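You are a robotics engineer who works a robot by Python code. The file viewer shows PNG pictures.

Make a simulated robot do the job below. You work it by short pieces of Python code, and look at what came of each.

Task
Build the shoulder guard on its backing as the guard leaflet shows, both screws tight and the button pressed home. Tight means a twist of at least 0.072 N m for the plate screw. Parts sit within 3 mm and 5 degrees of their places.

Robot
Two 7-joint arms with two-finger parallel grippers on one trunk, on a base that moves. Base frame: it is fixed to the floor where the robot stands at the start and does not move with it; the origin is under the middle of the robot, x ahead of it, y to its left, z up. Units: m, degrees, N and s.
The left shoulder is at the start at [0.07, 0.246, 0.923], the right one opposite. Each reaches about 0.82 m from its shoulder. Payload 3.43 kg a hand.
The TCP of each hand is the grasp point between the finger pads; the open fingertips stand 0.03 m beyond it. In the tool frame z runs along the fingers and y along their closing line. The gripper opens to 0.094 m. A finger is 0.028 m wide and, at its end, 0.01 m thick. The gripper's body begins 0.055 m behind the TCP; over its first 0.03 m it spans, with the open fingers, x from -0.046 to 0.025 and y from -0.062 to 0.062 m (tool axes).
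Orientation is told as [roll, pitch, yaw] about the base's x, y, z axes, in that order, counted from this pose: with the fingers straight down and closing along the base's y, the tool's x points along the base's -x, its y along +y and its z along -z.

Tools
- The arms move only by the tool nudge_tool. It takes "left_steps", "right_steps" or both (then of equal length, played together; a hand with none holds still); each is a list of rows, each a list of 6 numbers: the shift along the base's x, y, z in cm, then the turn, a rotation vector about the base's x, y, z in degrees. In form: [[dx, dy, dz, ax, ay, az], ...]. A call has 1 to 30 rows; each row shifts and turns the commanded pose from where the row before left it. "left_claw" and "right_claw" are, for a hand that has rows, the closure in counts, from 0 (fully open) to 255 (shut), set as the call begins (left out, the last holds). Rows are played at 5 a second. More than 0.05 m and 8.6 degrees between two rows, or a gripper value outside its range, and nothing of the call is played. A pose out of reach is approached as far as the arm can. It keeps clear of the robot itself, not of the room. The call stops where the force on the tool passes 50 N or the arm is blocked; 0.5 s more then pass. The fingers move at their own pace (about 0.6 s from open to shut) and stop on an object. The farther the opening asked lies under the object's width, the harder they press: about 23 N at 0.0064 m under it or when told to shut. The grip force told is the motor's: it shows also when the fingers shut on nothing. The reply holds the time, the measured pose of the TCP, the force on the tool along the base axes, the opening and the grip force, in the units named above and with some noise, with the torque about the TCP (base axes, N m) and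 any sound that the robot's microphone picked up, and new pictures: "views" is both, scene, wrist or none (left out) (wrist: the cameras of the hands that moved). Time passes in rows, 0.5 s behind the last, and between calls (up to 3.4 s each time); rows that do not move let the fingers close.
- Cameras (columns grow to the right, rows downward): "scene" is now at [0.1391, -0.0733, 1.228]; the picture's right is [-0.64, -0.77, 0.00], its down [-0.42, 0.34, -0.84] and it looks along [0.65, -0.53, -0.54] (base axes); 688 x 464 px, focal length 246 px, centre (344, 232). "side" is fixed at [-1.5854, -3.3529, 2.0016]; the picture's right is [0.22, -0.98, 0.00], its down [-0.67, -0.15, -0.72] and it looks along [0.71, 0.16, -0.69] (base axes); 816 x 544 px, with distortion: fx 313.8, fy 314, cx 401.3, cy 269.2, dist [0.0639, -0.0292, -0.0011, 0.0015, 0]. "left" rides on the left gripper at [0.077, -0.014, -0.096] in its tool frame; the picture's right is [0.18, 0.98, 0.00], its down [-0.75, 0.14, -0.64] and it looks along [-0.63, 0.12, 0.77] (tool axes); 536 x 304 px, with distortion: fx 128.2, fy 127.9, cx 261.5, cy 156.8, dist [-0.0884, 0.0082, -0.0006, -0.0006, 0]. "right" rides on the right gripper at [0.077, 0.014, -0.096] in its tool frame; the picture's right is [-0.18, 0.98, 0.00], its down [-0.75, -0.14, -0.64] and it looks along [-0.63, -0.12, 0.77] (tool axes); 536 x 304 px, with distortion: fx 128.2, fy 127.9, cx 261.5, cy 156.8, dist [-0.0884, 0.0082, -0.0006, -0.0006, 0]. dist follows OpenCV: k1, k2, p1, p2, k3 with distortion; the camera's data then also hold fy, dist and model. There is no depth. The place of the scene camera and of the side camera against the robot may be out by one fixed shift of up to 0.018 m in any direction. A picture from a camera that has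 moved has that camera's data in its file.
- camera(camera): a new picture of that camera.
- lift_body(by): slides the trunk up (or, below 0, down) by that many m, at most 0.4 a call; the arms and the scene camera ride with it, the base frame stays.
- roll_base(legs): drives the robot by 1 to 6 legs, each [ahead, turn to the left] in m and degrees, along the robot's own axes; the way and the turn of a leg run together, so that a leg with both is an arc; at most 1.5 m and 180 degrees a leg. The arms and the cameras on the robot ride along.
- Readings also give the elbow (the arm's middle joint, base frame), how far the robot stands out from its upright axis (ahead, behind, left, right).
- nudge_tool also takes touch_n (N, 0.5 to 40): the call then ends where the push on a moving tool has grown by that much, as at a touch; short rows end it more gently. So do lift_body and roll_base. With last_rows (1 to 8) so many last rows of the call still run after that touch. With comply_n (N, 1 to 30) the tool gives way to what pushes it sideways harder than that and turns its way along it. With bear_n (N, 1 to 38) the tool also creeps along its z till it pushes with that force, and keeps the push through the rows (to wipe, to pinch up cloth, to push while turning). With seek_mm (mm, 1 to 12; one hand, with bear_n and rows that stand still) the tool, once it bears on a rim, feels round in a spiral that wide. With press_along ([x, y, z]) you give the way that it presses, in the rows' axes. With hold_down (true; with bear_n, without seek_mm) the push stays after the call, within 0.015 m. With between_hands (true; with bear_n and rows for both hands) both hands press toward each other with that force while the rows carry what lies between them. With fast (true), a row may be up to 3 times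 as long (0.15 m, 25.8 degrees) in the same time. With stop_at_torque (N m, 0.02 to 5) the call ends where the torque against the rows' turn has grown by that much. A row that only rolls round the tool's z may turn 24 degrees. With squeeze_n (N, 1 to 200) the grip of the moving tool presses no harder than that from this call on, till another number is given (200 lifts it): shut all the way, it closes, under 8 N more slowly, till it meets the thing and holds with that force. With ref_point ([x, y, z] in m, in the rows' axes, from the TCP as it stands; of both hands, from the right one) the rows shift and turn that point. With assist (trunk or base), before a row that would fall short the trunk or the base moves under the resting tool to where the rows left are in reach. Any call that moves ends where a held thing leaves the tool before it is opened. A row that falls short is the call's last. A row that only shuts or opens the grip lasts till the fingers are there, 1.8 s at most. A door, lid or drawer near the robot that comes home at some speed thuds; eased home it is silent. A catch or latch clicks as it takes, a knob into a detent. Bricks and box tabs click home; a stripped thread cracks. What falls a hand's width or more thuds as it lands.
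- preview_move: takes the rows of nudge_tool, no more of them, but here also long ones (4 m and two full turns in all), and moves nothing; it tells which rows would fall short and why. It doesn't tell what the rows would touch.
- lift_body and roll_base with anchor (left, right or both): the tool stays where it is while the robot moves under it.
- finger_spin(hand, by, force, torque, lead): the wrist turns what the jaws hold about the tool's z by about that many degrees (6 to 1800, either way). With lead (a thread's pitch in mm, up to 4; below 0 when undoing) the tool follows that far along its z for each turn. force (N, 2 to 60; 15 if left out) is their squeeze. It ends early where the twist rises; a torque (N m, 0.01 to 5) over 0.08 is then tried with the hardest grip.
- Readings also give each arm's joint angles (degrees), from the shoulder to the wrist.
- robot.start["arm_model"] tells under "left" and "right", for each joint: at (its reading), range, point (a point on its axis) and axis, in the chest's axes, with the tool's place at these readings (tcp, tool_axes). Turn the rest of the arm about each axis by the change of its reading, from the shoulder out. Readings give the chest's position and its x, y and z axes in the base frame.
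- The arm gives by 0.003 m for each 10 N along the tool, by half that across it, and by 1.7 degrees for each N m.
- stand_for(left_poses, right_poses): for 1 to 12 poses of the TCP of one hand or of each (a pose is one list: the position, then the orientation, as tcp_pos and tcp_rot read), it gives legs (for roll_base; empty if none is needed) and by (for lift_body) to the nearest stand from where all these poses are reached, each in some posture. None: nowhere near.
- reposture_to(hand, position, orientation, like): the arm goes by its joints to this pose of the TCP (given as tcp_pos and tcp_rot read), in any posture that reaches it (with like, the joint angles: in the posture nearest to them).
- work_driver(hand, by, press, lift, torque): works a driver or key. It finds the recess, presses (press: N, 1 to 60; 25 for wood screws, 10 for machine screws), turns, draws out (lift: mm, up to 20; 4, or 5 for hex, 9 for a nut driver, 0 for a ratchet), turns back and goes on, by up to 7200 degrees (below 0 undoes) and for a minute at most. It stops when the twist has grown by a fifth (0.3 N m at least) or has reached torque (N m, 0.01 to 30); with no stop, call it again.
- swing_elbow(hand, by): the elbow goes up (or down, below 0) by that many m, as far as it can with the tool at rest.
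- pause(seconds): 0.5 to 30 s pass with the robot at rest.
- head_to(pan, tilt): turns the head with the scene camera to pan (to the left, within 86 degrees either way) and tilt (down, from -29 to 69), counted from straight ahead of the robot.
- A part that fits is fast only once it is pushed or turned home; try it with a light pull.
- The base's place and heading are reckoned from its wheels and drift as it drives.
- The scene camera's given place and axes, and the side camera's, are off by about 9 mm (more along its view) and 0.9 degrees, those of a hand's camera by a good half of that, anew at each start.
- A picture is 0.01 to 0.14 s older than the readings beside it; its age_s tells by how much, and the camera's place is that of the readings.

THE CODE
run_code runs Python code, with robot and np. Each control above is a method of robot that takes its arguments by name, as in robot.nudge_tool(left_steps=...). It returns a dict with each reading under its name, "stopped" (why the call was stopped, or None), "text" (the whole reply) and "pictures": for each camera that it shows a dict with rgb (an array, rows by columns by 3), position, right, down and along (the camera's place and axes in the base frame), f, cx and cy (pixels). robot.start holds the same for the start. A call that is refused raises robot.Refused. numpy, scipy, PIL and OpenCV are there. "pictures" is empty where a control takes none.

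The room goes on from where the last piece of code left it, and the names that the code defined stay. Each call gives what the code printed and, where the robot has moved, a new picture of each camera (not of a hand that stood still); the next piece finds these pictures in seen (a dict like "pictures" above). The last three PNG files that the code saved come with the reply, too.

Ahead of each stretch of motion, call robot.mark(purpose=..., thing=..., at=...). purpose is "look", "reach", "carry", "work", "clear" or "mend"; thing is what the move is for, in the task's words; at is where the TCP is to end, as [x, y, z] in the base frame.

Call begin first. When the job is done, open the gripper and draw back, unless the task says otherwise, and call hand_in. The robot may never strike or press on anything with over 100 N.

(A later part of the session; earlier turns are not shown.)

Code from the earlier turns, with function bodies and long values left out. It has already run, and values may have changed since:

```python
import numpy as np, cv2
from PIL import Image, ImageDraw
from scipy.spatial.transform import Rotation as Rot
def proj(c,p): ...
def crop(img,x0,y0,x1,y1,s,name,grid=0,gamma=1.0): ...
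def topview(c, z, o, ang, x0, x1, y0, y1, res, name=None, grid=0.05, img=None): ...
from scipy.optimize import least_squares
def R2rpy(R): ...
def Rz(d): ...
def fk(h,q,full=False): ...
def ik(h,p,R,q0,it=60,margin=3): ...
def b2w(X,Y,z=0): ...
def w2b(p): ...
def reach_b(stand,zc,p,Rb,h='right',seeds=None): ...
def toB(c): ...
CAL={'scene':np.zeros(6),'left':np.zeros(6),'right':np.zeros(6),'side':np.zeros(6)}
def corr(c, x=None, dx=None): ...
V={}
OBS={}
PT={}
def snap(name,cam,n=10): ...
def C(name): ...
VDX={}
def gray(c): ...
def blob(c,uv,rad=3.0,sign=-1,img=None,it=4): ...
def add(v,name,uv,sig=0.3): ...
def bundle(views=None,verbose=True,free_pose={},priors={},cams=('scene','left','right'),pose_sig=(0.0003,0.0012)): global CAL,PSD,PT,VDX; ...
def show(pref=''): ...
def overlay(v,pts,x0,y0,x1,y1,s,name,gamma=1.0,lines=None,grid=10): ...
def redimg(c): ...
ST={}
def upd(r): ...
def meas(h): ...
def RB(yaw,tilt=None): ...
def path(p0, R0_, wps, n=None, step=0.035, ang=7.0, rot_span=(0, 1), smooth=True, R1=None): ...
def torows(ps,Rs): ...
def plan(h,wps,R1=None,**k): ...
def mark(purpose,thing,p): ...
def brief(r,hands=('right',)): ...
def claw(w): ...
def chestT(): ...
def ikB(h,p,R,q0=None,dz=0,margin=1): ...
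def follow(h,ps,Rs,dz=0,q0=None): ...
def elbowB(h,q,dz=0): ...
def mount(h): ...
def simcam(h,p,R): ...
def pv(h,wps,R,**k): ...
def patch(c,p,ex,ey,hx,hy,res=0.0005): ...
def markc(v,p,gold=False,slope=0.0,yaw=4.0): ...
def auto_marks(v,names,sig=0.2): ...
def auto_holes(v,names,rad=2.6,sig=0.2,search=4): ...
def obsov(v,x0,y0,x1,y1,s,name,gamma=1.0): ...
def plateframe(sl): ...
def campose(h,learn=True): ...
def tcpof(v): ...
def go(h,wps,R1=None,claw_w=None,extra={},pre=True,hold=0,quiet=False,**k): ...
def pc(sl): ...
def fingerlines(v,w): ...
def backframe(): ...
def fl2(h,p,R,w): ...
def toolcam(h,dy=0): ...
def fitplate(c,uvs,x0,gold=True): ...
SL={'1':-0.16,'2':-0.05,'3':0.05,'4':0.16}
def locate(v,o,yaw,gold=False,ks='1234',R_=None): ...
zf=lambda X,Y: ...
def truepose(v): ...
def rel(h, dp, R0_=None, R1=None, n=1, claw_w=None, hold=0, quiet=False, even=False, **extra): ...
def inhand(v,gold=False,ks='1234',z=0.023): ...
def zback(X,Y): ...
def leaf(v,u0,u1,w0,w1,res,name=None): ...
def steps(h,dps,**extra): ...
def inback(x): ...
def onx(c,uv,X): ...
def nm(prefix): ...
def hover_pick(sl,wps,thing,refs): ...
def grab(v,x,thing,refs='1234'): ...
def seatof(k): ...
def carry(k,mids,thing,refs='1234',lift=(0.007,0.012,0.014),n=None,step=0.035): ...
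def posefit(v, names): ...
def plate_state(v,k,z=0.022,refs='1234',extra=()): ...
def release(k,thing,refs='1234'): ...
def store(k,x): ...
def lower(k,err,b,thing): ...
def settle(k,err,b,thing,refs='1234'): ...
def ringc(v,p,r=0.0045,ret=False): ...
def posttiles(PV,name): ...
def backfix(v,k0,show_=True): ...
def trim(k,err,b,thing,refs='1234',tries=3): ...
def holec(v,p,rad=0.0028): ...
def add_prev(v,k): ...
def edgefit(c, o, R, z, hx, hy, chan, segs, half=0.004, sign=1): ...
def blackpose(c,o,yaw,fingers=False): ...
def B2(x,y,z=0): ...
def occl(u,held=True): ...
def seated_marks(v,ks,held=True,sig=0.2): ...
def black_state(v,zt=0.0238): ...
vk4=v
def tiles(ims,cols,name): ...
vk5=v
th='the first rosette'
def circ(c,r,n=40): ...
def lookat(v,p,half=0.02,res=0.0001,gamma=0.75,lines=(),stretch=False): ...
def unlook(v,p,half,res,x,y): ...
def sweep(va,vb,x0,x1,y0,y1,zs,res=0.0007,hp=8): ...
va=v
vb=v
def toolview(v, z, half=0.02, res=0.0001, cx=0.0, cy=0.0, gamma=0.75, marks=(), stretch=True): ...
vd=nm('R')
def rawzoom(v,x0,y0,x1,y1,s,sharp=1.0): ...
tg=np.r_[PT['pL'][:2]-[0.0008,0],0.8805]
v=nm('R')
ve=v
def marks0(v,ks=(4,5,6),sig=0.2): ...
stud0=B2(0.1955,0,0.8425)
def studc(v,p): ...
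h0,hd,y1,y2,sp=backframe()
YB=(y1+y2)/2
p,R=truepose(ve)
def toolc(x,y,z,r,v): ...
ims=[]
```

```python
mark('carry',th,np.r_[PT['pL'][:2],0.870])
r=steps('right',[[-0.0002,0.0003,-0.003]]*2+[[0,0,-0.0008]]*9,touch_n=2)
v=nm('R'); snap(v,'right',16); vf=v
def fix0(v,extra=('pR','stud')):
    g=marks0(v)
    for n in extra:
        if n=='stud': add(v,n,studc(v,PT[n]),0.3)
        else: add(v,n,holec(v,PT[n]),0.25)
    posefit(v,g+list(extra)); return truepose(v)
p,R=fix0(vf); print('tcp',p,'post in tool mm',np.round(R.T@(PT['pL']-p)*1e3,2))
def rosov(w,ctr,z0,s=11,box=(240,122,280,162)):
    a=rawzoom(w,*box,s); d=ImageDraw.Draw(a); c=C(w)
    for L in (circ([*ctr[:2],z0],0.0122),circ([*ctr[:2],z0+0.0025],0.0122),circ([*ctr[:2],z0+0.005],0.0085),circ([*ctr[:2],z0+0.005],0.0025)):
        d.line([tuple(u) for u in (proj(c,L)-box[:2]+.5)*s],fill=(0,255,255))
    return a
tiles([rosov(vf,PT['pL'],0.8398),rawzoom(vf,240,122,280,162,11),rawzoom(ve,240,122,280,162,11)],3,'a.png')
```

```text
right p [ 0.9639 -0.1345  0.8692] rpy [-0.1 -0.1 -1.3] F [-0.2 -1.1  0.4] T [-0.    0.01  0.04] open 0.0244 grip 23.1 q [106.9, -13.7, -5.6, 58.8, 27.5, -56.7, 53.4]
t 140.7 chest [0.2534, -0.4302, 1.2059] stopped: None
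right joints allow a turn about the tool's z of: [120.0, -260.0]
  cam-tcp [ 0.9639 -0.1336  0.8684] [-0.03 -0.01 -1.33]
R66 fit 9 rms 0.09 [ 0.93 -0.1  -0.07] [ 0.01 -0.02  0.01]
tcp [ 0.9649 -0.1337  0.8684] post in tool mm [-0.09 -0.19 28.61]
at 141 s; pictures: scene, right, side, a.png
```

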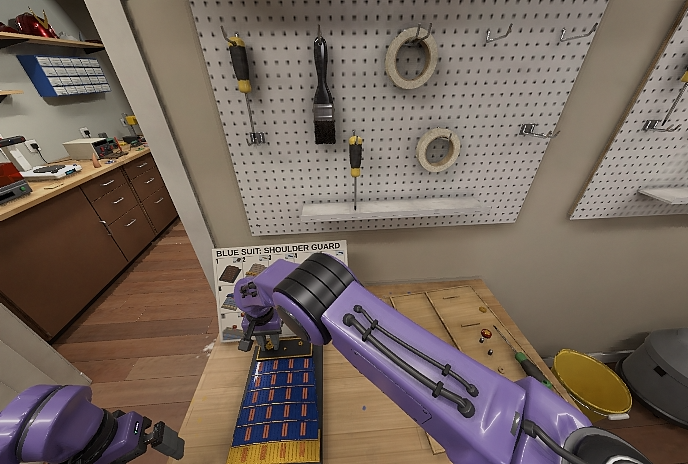

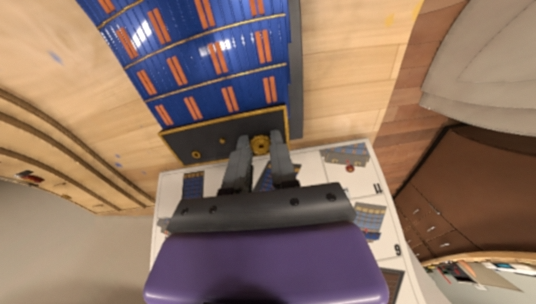

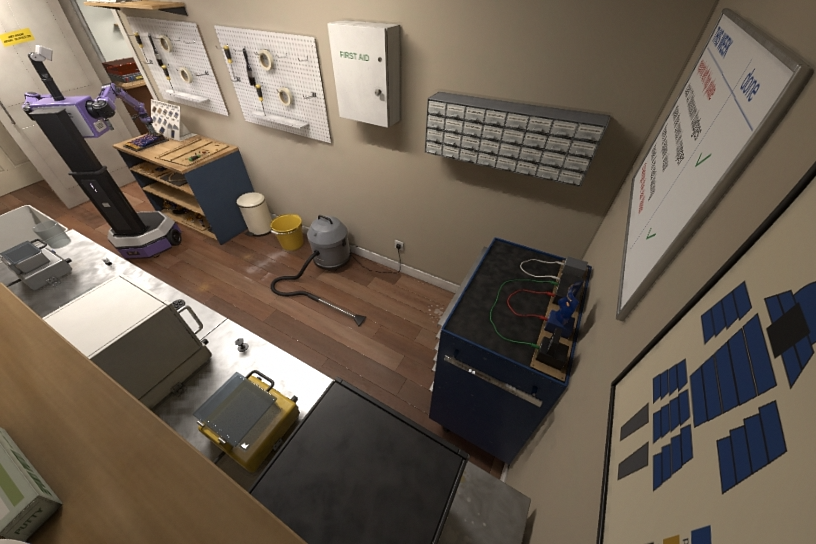

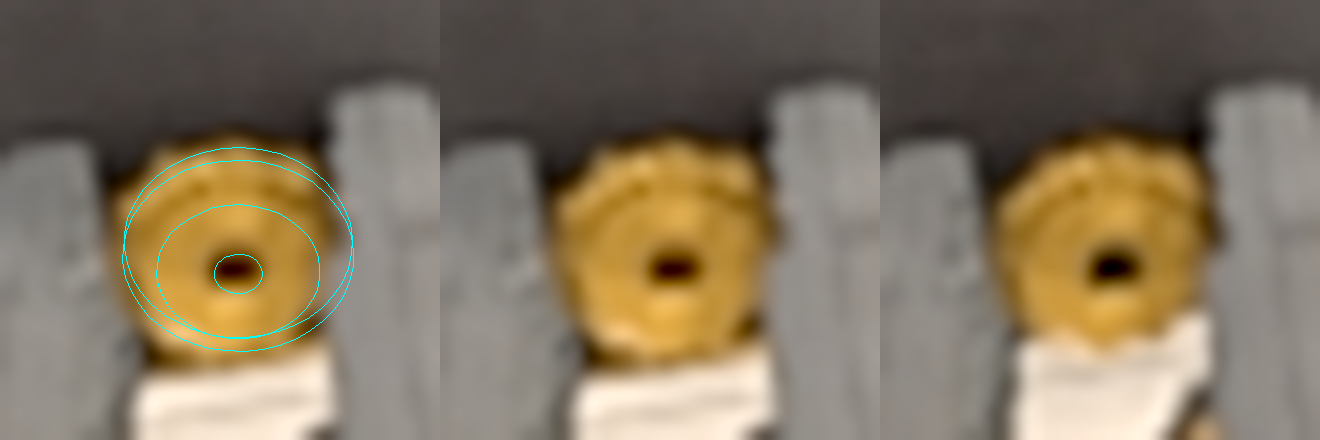

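```python
r=steps('right',[[0,0.0005,0.0003]])
v=nm('R'); snap(v,'right',16); vg=v
p,R=fix0(vg); print('tcp',p,'post in tool mm',np.round(R.T@(PT['pL']-p)*1e3,2))
tiles([rosov(vg,PT['pL'],0.8386),rawzoom(vg,240,122,280,162,11)],2,'a.png')
```

```text
right p [ 0.9639 -0.1345  0.8692] rpy [ 0.  -0.1 -1.3] F [0.  0.3 2.7] T [0.03 0.02 0.  ] open 0.0244 grip 23.1 q [106.9, -13.7, -5.6, 58.7, 27.5, -56.7, 53.4]
t 141.0 chest [0.2532, -0.4303, 1.2059] stopped: None
right joints allow a turn about the tool's z of: [120.0, -260.0]
  cam-tcp [ 0.9639 -0.1337  0.8684] [ 0.02 -0.   -1.33]
R67 fit 9 rms 0.10 [ 0.93 -0.09 -0.06] [ 0.   -0.02  0.01]
tcp [ 0.9649 -0.1337  0.8684] post in tool mm [-0.08 -0.2  28.59]
at 141 s; pictures: scene, side, a.png
```

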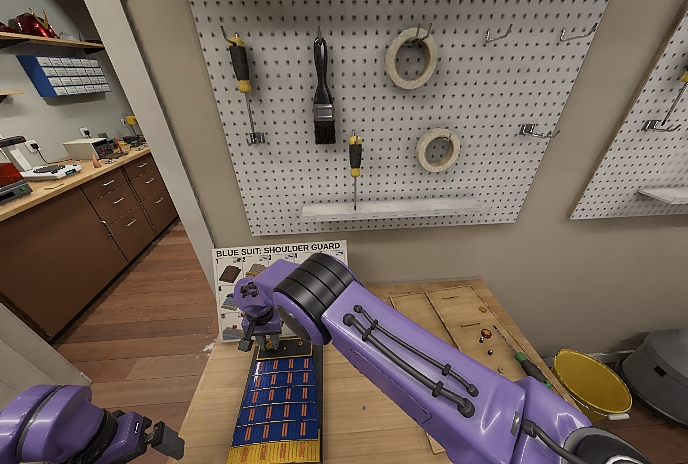

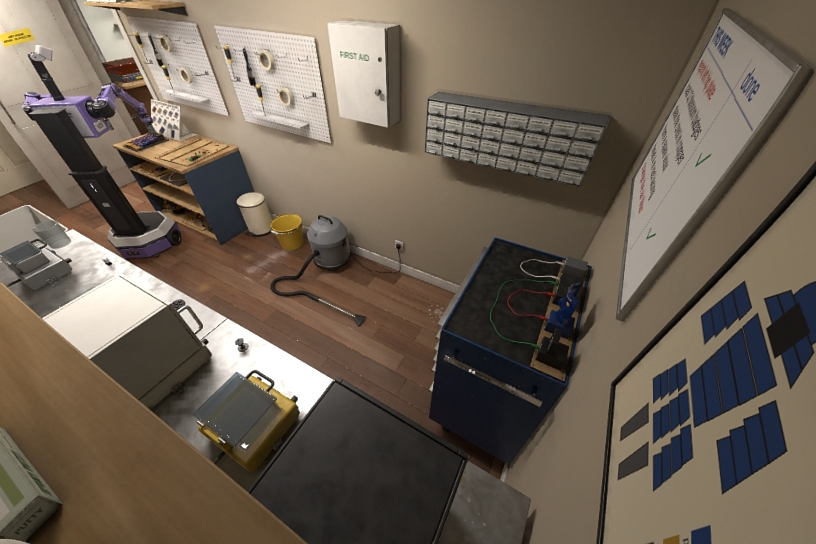

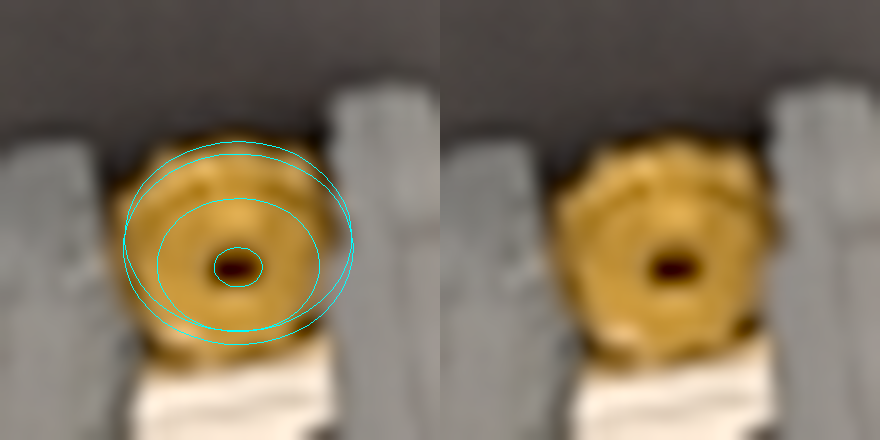

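```python
p,R=campose('right')
mark('clear',th,p+[0,0,0.025])
r=steps('right',[[0,-0.0006,0.0004],[0,0,0.001],[0,0,0.008],[0,0,0.012]],claw_w=0.033)
v=nm('R'); snap(v,'right',16); vh=v
p,R=fix0(vh); print('tcp',p)
u=proj(C(vh),PT['pL']); bx=(int(u[0])-20,int(u[1])-20,int(u[0])+20,int(u[1])+20)
tiles([rosov(vh,PT['pL'],0.8386,box=bx),rawzoom(vh,*bx,11),lookat(vh,PT['pL']+[0,0,0.002],0.022,0.0001,stretch=True)],3,'a.png')
```

```text
right p [ 0.964  -0.135   0.8906] rpy [ 0.  -0.1 -1.2] F [-0.9 -0.6 -0.9] T [-0.03 -0.05 -0.02] open 0.033 grip 0.0 q [110.4, -13.8, -4.9, 61.2, 27.8, -57.9, 53.6]
t 142.7 chest [0.2537, -0.4302, 1.2058] stopped: None
right joints allow a turn about the tool's z of: [100.0, -260.0]
  cam-tcp [ 0.9637 -0.1335  0.89  ] [-0.08  0.1  -1.23]
R68 fit 10 rms 0.14 [ 0.86 -0.06 -0.79] [ 0.02 -0.04 -0.06]
tcp [ 0.9646 -0.1336  0.8892]
at 143 s; pictures: scene, right, side, a.png
```

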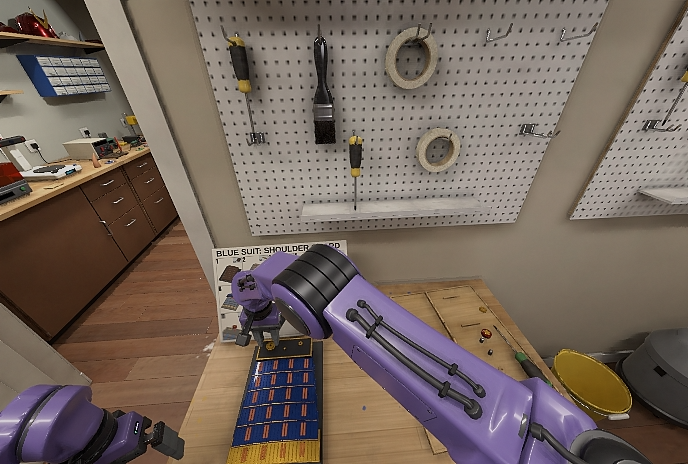

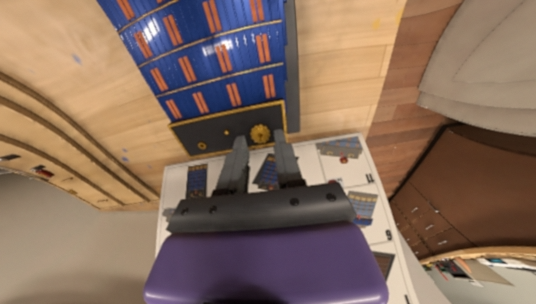

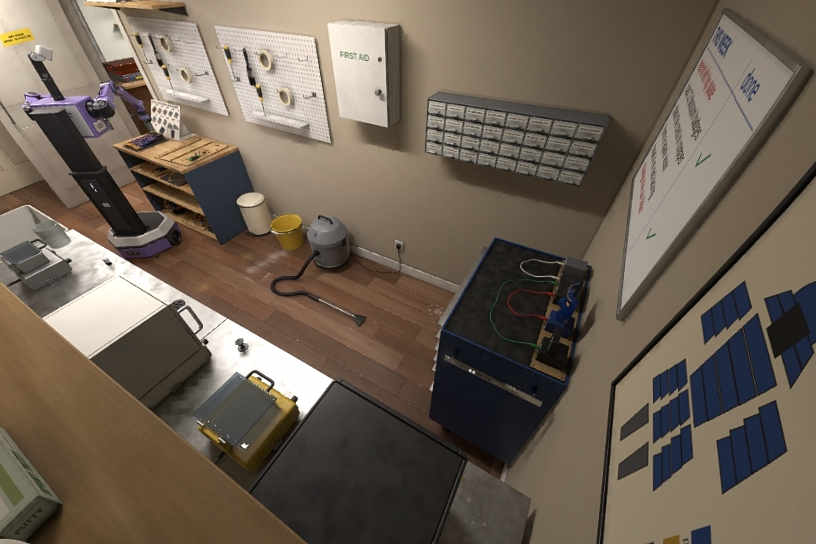

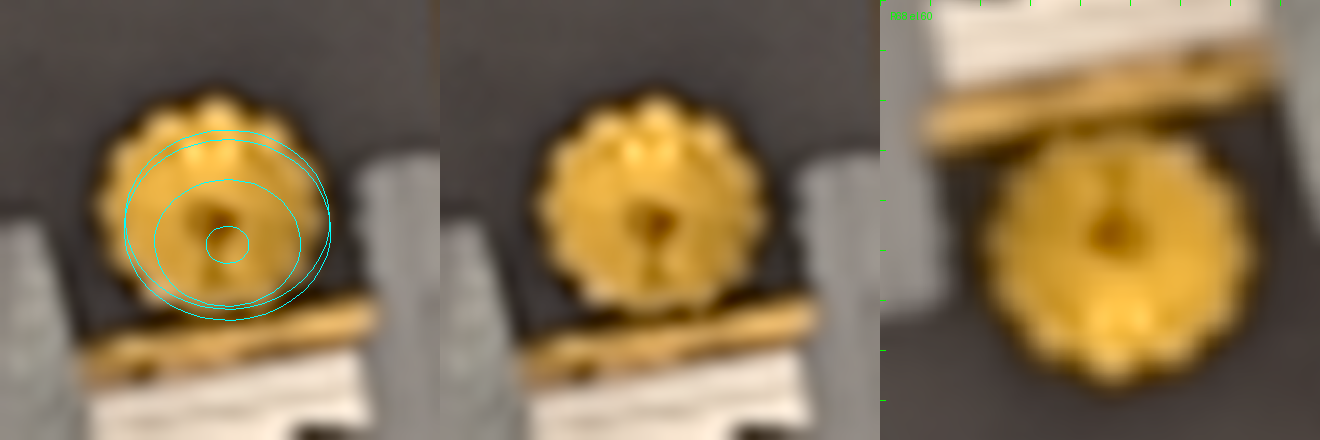

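```python
def discfit(v,ctr,z,r0=0.0125,arcs=((0,360),),chan=None):
    c=C(v) if isinstance(v,str) else v; ch=(c['rgbf'][...,0]*.6+c['rgbf'][...,1]*.4-c['rgbf'][...,2]*.8 if chan is None else chan).astype(np.float32); o=np.r_[ctr[:2],z]
    for it in range(3):
        P_=[]
        for a0,a1 in arcs:
            for t in np.radians(np.arange(a0,a1,4)):
                s=np.arange(r0-0.004,r0+0.004,0.0001); pts=o+np.outer(s,[np.cos(t),np.sin(t),0]); uv=proj(c,pts).astype(np.float32)
                f=cv2.remap(ch,uv[None,:,0],uv[None,:,1],cv2.INTER_CUBIC)[0]; th_=(f[:15].mean()+f.min())/2; k=np.argmax(f<th_); P_.append(pts[k,:2])
        P_=np.array(P_); r=least_squares(lambda x: (np.hypot(*(P_-x[:2]).T)-x[2])*1e3,np.r_[o[:2],r0],loss='soft_l1',f_scale=0.4,x_scale=1e-3); o[:2]=r.x[:2]; r0=r.x[2]
    return o,r0,np.sqrt((r.fun**2).mean())
o,r0,e=discfit(vh,PT['pL']+[-0.002,-0.0015,0],0.8405,arcs=((35,325),)); print(o,r0,e,'off mm',np.round((o-PT['pL'])*1e3,1))
ims=[topview(C(w),0.8405,PT['pL'],0,-0.03,0.03,-0.03,0.03,0.00015,None,0.005) for w in (vg,vh)]
snap('L69','left',12); snap('S69','scene',12)
ims+=[topview(C(w),0.8405,PT['pL'],0,-0.03,0.03,-0.03,0.03,0.00015,None,0.005) for w in ('S69',)]
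tiles(ims,3,'a.png'); crop(V['L69'],110,120,210,200,10,'b.png',10,0.7)
```

```text
[ 0.9619 -0.1351  0.8405] 0.012769994621214104 0.3248612276536929 off mm [-3.1 -1.2  0.7]
at 143 s; pictures: a.png, b.png
```

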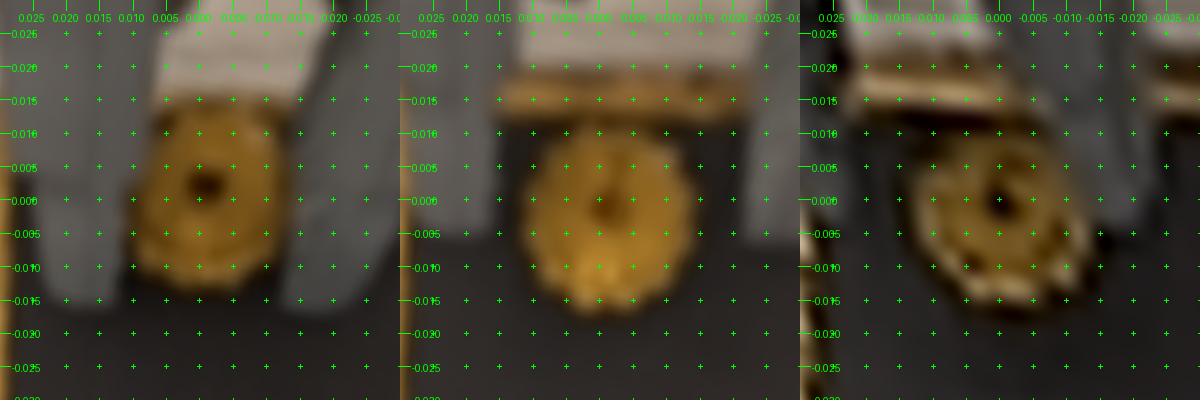

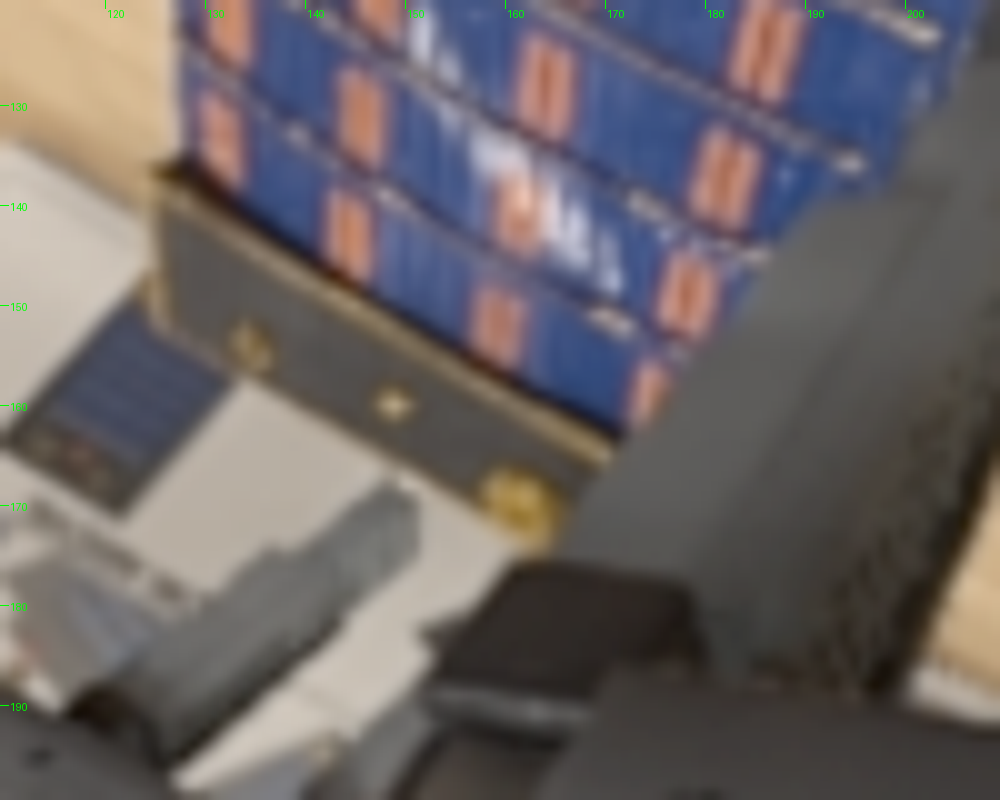

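```python
p,R=truepose(vh); tg=np.array([0.9340,-0.1352,0.8712])
mark('mend','the first rosette',[0.940,-0.1334,0.870])
ps,Rs=path(p,R,[[tg[0]+0.002,tg[1],0.887],tg],n=6,R1=R)
r=robot.nudge_tool(right_steps=torows(ps,Rs),right_claw=claw(0.011)); brief(r)
v=nm('R'); snap(v,'right',16); vi=v
p,R=fix0(vi); print('tcp',p)
crop(V[vi],180,80,340,200,8,'b.png',10,0.7)
```

```text
right p [ 0.9325 -0.1358  0.8716] rpy [ 0.   0.  -1.2] F [0.4 0.3 0.2] T [ 0.05  0.02 -0.01] open 0.0108 grip 0.1 q [112.7, -12.6, 1.3, 68.8, 18.6, -50.8, 56.7]
t 144.3 chest [0.2545, -0.4301, 1.2005] stopped: None
right joints allow a turn about the tool's z of: [80.0, -270.0]
R69 fit 11 rms 0.34 [ 0.94 -0.7  -0.46] [ 0.01 -0.06 -0.04]
tcp [ 0.934  -0.1353  0.8706]
at 144 s; pictures: scene, right, side, b.png
```

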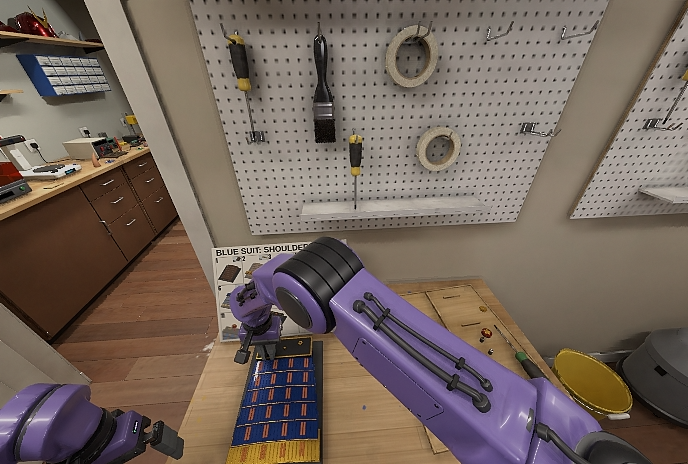

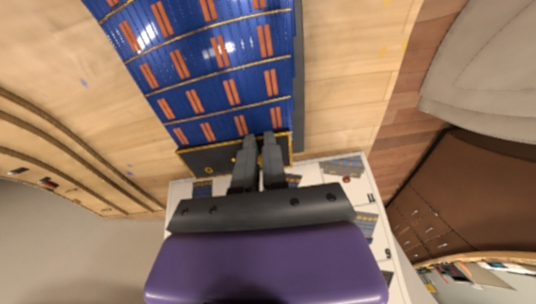

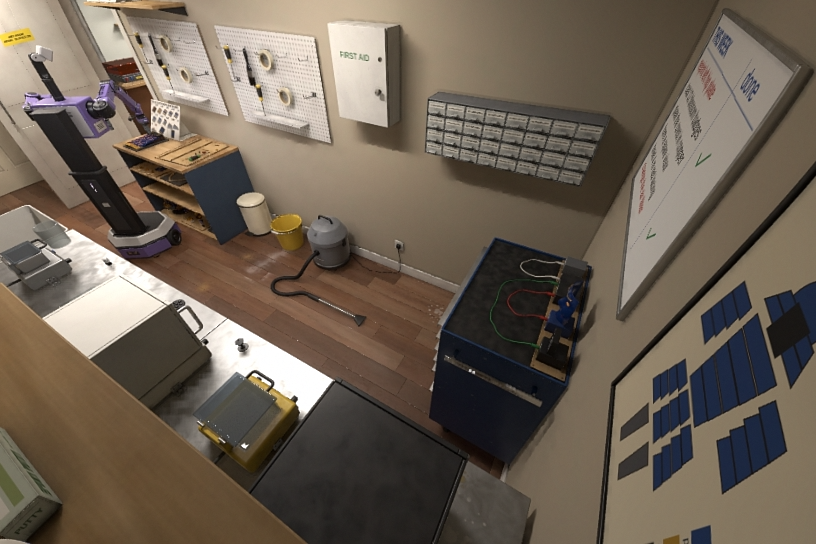

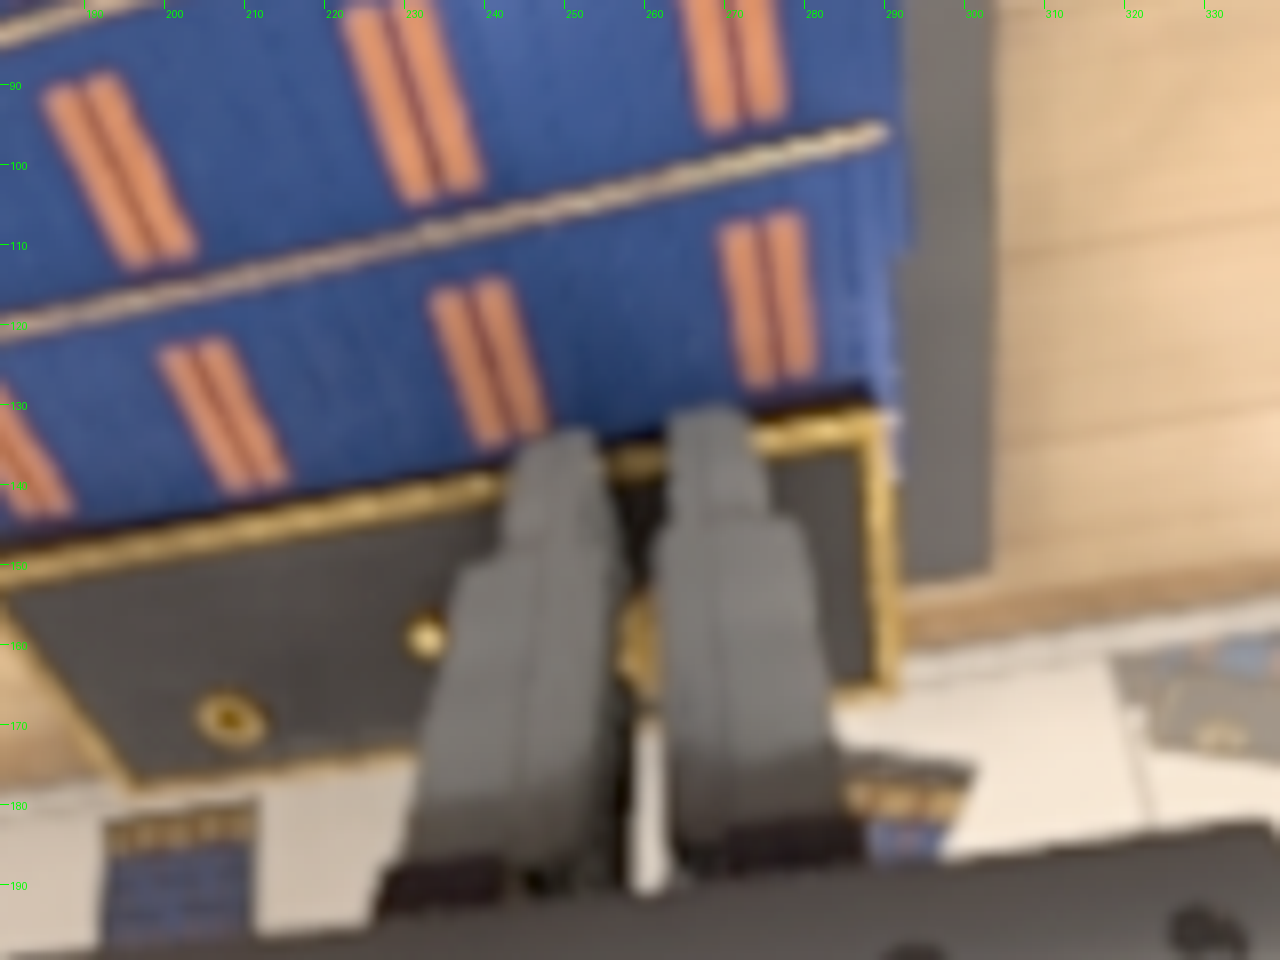

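```python
import inspect
v=nm('R'); snap(v,'right',12); print(v, vi)
p,R=tcpof(v); print(np.round(p,4),np.round(R2rpy(R),2))
p,R=truepose(vi); print('true vi',np.round(p,4),np.round(R2rpy(R),2), np.round(tcpof(vi)[0],4))
a=rosov(vi,[0.9619,-0.1351],0.8385)
b=rosov(vi,PT['pL'],0.8377)
c_=rawzoom(v,240,122,280,162,11)
tiles([a,b,c_],3,'a.png')
crop(V[v],160,60,380,260,4,'b.png')
print(ST.keys())
```

```text
R70 R69
[ 0.933  -0.1346  0.871 ] [-0.06  0.08 -1.35]
true vi [ 0.934  -0.1353  0.8706] [-0.04  0.03 -1.39] [ 0.933  -0.1346  0.871 ]
dict_keys(['stopped', 'text', 'clock', 'left_tcp_pos', 'left_tcp_rot', 'left_wrist_force', 'left_ft_torque', 'left_opening', 'left_grasp_force', 'left_joint angles', 'left_elbow', 'right_tcp_pos', 'right_tcp_rot', 'right_wrist_force', 'right_ft_torque', 'right_opening', 'right_grasp_force', 'right_joint angles', 'right_elbow', 'trunk travel left (down, up)', 'robot x, y, heading', 'stands out', 'chest position', 'chest axes', 'head pan, tilt', "left joints allow a turn about the tool's z of", "right joints allow a turn about the tool's z of", 'left_mean force', 'right_mean force', 'stopped in row 8 (right hand)', 'stopped in row 15 (right hand)', 'stopped in row 10 (right hand)', 'stopped in row 7 (right hand)', 'stopped in row 13 (right hand)'])
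at 144 s; pictures: a.png, b.png
```

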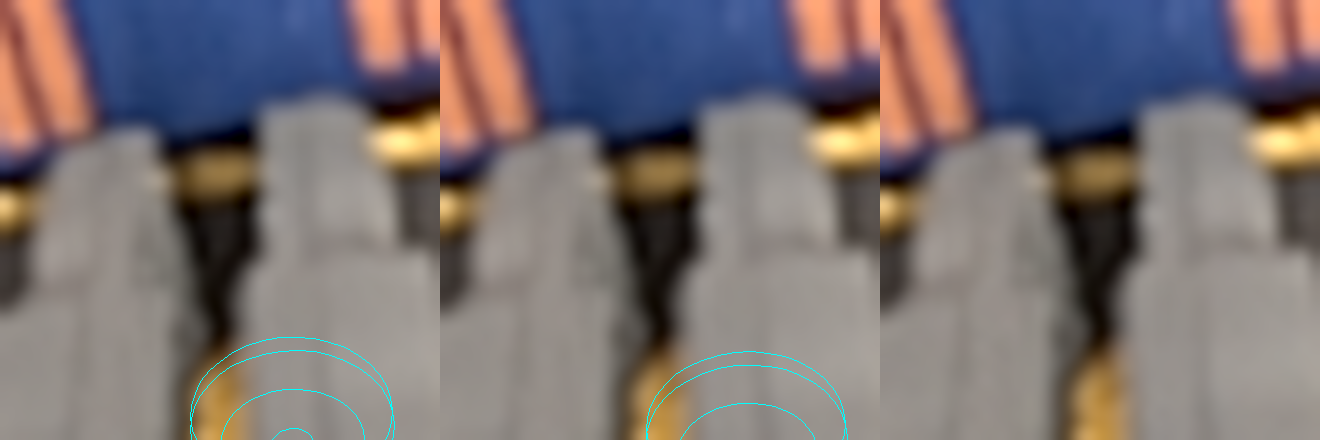

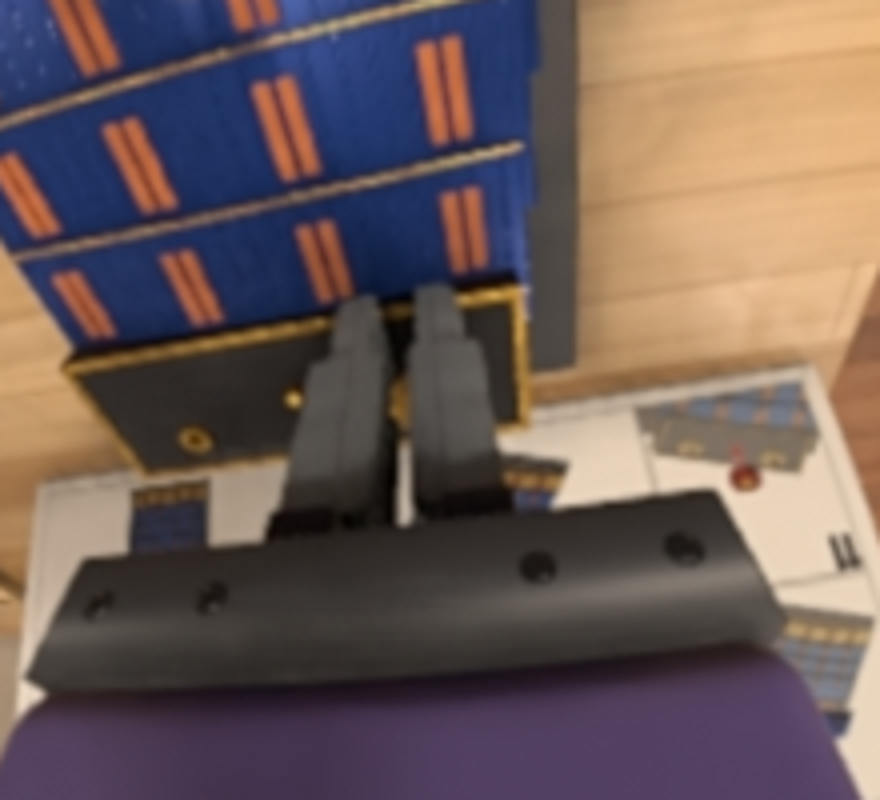

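```python
vs=nm('S'); snap(vs,'scene',12); vl=nm('L'); snap(vl,'left',12)
print(vs,vl, np.round(C(vs)['position'],3), np.round(C(vl)['position'],3))
crop(V[vs],0,0,688,464,1.5,'a.png')
tiles([lookat(vs,[0.96,-0.135,0.84],0.035,0.00015,stretch=True),lookat(vl,[0.96,-0.135,0.84],0.035,0.00015,stretch=True)],2,'b.png')
leaf_v=[k for k in V if k.startswith('S')]; print(leaf_v)
print([k for k in V if k.startswith('R')][-12:])
```

```text
S71 L72 [ 0.532 -0.319  1.496] [0.626 0.007 1.041]
['S1', 'S2', 'S3', 'S4', 'S7', 'S10', 'S11', 'S53', 'S0', 'S60', 'S69', 'S71']
['R59', 'R60', 'R61', 'R62', 'R63', 'R64', 'R65', 'R66', 'R67', 'R68', 'R69', 'R70']
at 144 s; pictures: a.png, b.png
```

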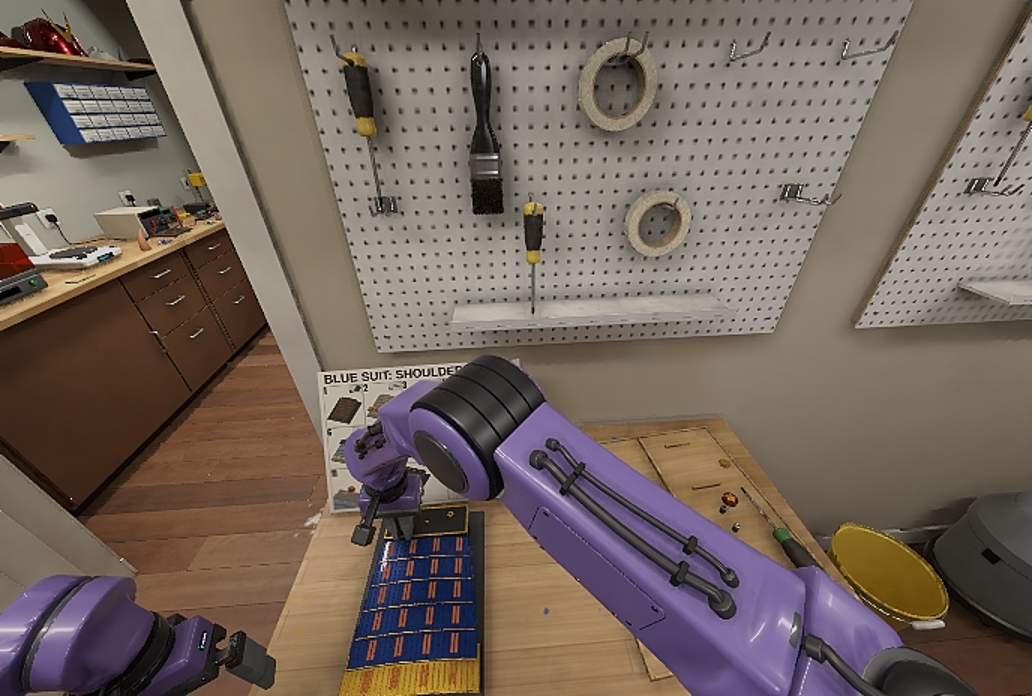

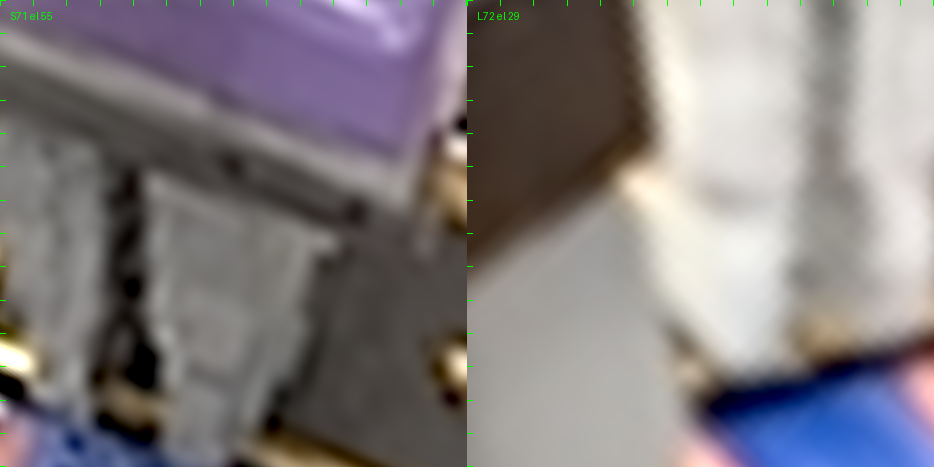

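```python
mark('mend','first rosette, onto the left post',[0.940,-0.1333,0.8693])
d=[[0.001,0.0003,-0.0007],[0.001,0.0003,-0.0005]]+[[0.0004,0.00014,0]]*10
r=steps('right',d,touch_n=2.0)
print(r['text'])
v=nm('R'); snap(v,'right',12); p,R=fix0(v); print(v,np.round(p,4),np.round(R2rpy(R),2))
tiles([rawzoom(vi,240,132,280,182,10),rawzoom(v,240,132,280,182,10)],2,'a.png')
```

```text
right p [ 0.9394 -0.1334  0.8708] rpy [-0.1  0.  -1.2] F [-0.5  0.3  0.1] T [-0.01 -0.   -0.01] open 0.0108 grip 0.1 q [111.5, -12.3, 1.0, 66.5, 18.7, -52.1, 57.0]
t 147.1 chest [0.2544, -0.4301, 1.2005] stopped: None
right joints allow a turn about the tool's z of: [90.0, -270.0]
  cam-tcp [ 0.9401 -0.1337  0.8703] [ 0.04  0.04 -1.28]
clock: 147.1
left_tcp_pos: [0.6818, -0.1639, 0.9407]
left_tcp_rot: [-9.4, 3.4, 3.6]
left_wrist_force: [1.0, -0.5, 0.3]
left_ft_torque: [0.0, 0.01, 0.01]
left_opening: 0.0941
left_grasp_force: 0.0
left_joint angles: [98.8, 38.8, 67.5, 98.7, 81.2, 80.9, -162.3]
left_elbow: [0.4266, 0.051, 1.2274]
right_tcp_pos: [0.8662, -0.3872, 0.8708]
right_tcp_rot: [-0.1, 0.0, -17.2]
right_wrist_force: [-0.4, 0.4, 0.1]
right_ft_torque: [-0.01, 0.0, -0.01]
right_opening: 0.0108
right_grasp_force: 0.1
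right_joint angles: [111.5, -12.3, 1.0, 66.5, 18.7, -52.1, 57.0]
right_elbow: [0.6356, -0.5024, 1.2806]
right joints allow a turn about the tool's z of: [90.0, -270.0]
trunk travel left (down, up): [-0.784, 0.056]
robot x, y, heading: [0.2527, -0.432, 17.6]
stands out: [0.651, 0.272, 0.482, 0.311]
chest position: [0.2544, -0.4301, 1.2005]
chest axes: [[0.9527, 0.304, -0.0002], [-0.304, 0.9527, -0.0001], [0.0002, 0.0001, 1.0]]
head pan, tilt: [-39.4, 32.7]
R73 fit 11 rms 0.37 [-0.21  0.38 -0.47] [ 0.06 -0.02 -0.04]
R73 [ 0.9399 -0.1333  0.8699] [ 0.09  0.02 -1.32]
at 147 s; pictures: scene, right, side, a.png
```

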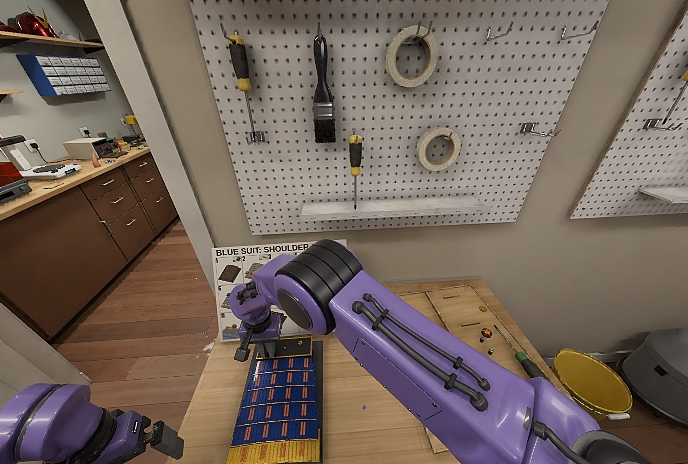

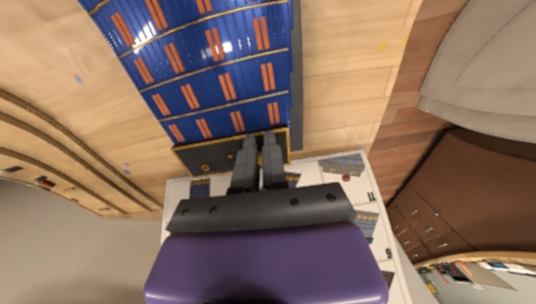

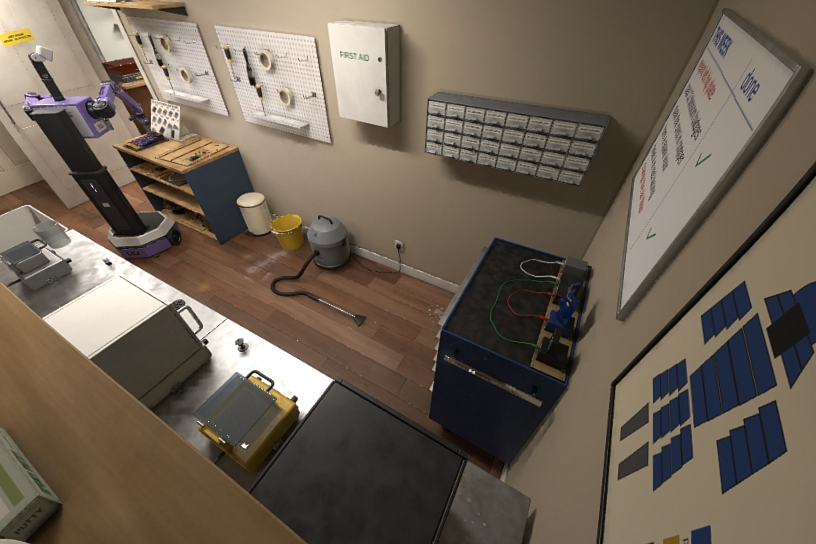

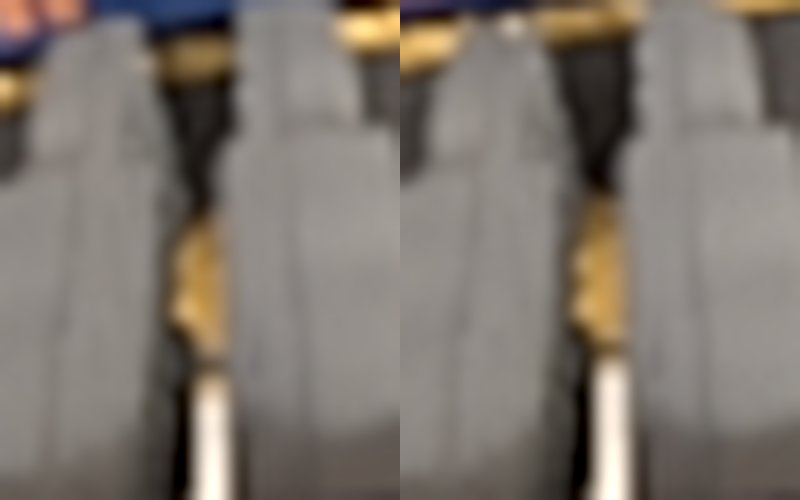

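```python
def ov2(w,ctr,z0,box=(250,142,272,176),s=18):
    return rosov(w,ctr,z0,s=s,box=box)
tiles([ov2('R69',[0.9619,-0.1351],0.8385),ov2('R73',PT['pL'],0.8377),rawzoom('R73',250,142,272,176,18)],3,'a.png')
vs2=nm('S'); snap(vs2,'scene',12); vl2=nm('L'); snap(vl2,'left',12)
tiles([rawzoom('R68',240,122,280,162,11),rosov('R68',[0.9619,-0.1351],0.8385),rawzoom('R67',240,122,280,162,11)],3,'b.png')
```

```text
at 147 s; pictures: a.png, b.png
```

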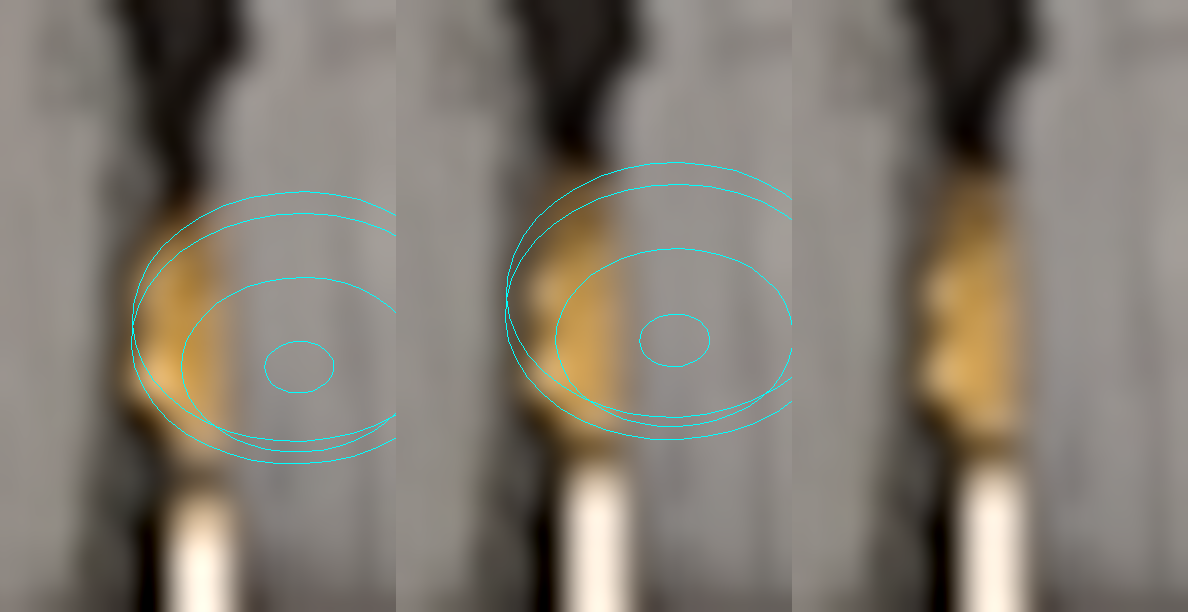

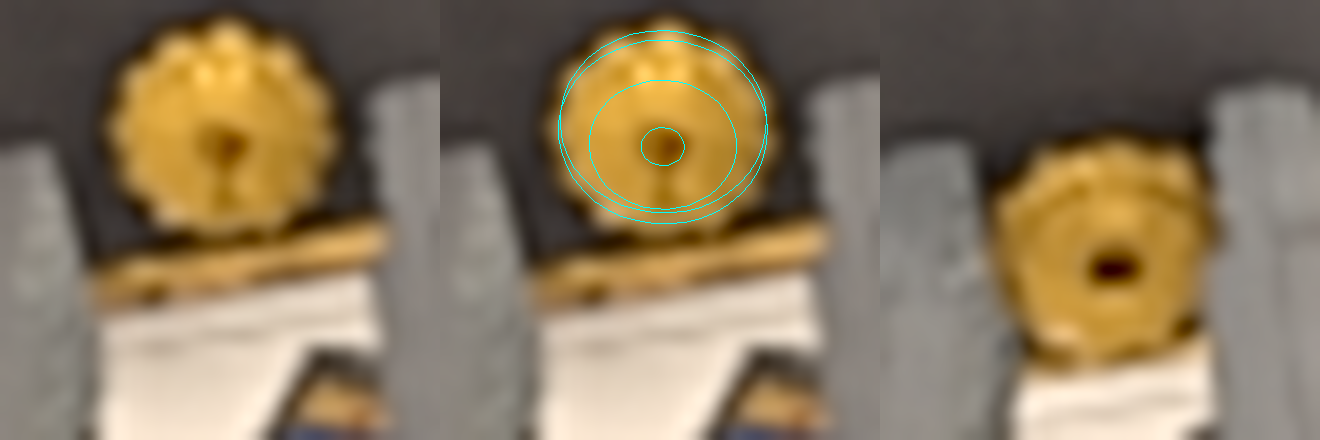

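```python
print('R68',np.round(truepose('R68')[0],4))
mark('clear','first rosette',[0.975,-0.137,0.888])
r=steps('right',[[-0.001,0,0.003],[0,0,0.008],[0.012,-0.001,0.005],[0.016,-0.002,0.002],[0.008,-0.001,0]],claw_w=0.042)
v=nm('R'); snap(v,'right',14); p,R=fix0(v); print(v,np.round(p,4),np.round(R2rpy(R),2))
o,r0,e=discfit(v,PT['pL'],0.8390); print(np.round(o,4),r0,e, np.round((o-PT['pL'])*1e3,2))
u=proj(C(v),PT['pL']).astype(int); box=(u[0]-20,u[1]-20,u[0]+20,u[1]+20); print(box)
tiles([rawzoom(v,*box,11),rosov(v,PT['pL'],0.8377,box=box),rawzoom('R68',240,118,280,158,11)],3,'a.png')
```

```text
R68 [ 0.9646 -0.1336  0.8892]
right p [ 0.9749 -0.138   0.8876] rpy [-0.1  0.  -1.3] F [-0.7  0.1  0.6] T [-0.03  0.    0.02] open 0.0418 grip 0.1 q [109.5, -9.0, 0.2, 59.0, 19.4, -58.9, 57.1]
t 148.7 chest [0.2543, -0.4301, 1.2005] stopped: None
right joints allow a turn about the tool's z of: [120.0, -260.0]
  cam-tcp [ 0.9748 -0.138   0.8884] [-0.04  0.03 -1.32]
R76 fit 9 rms 0.21 [ 0.27 -0.14 -0.74] [ 0.03 -0.01 -0.05]
R76 [ 0.975  -0.1382  0.8876] [-0.01  0.02 -1.37]
[ 0.9644 -0.135   0.839 ] 0.012808929347932079 0.3549308544325749 [-0.57 -1.08 -0.77]
(np.int64(242), np.int64(108), np.int64(282), np.int64(148))
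at 149 s; pictures: scene, right, side, a.png
```

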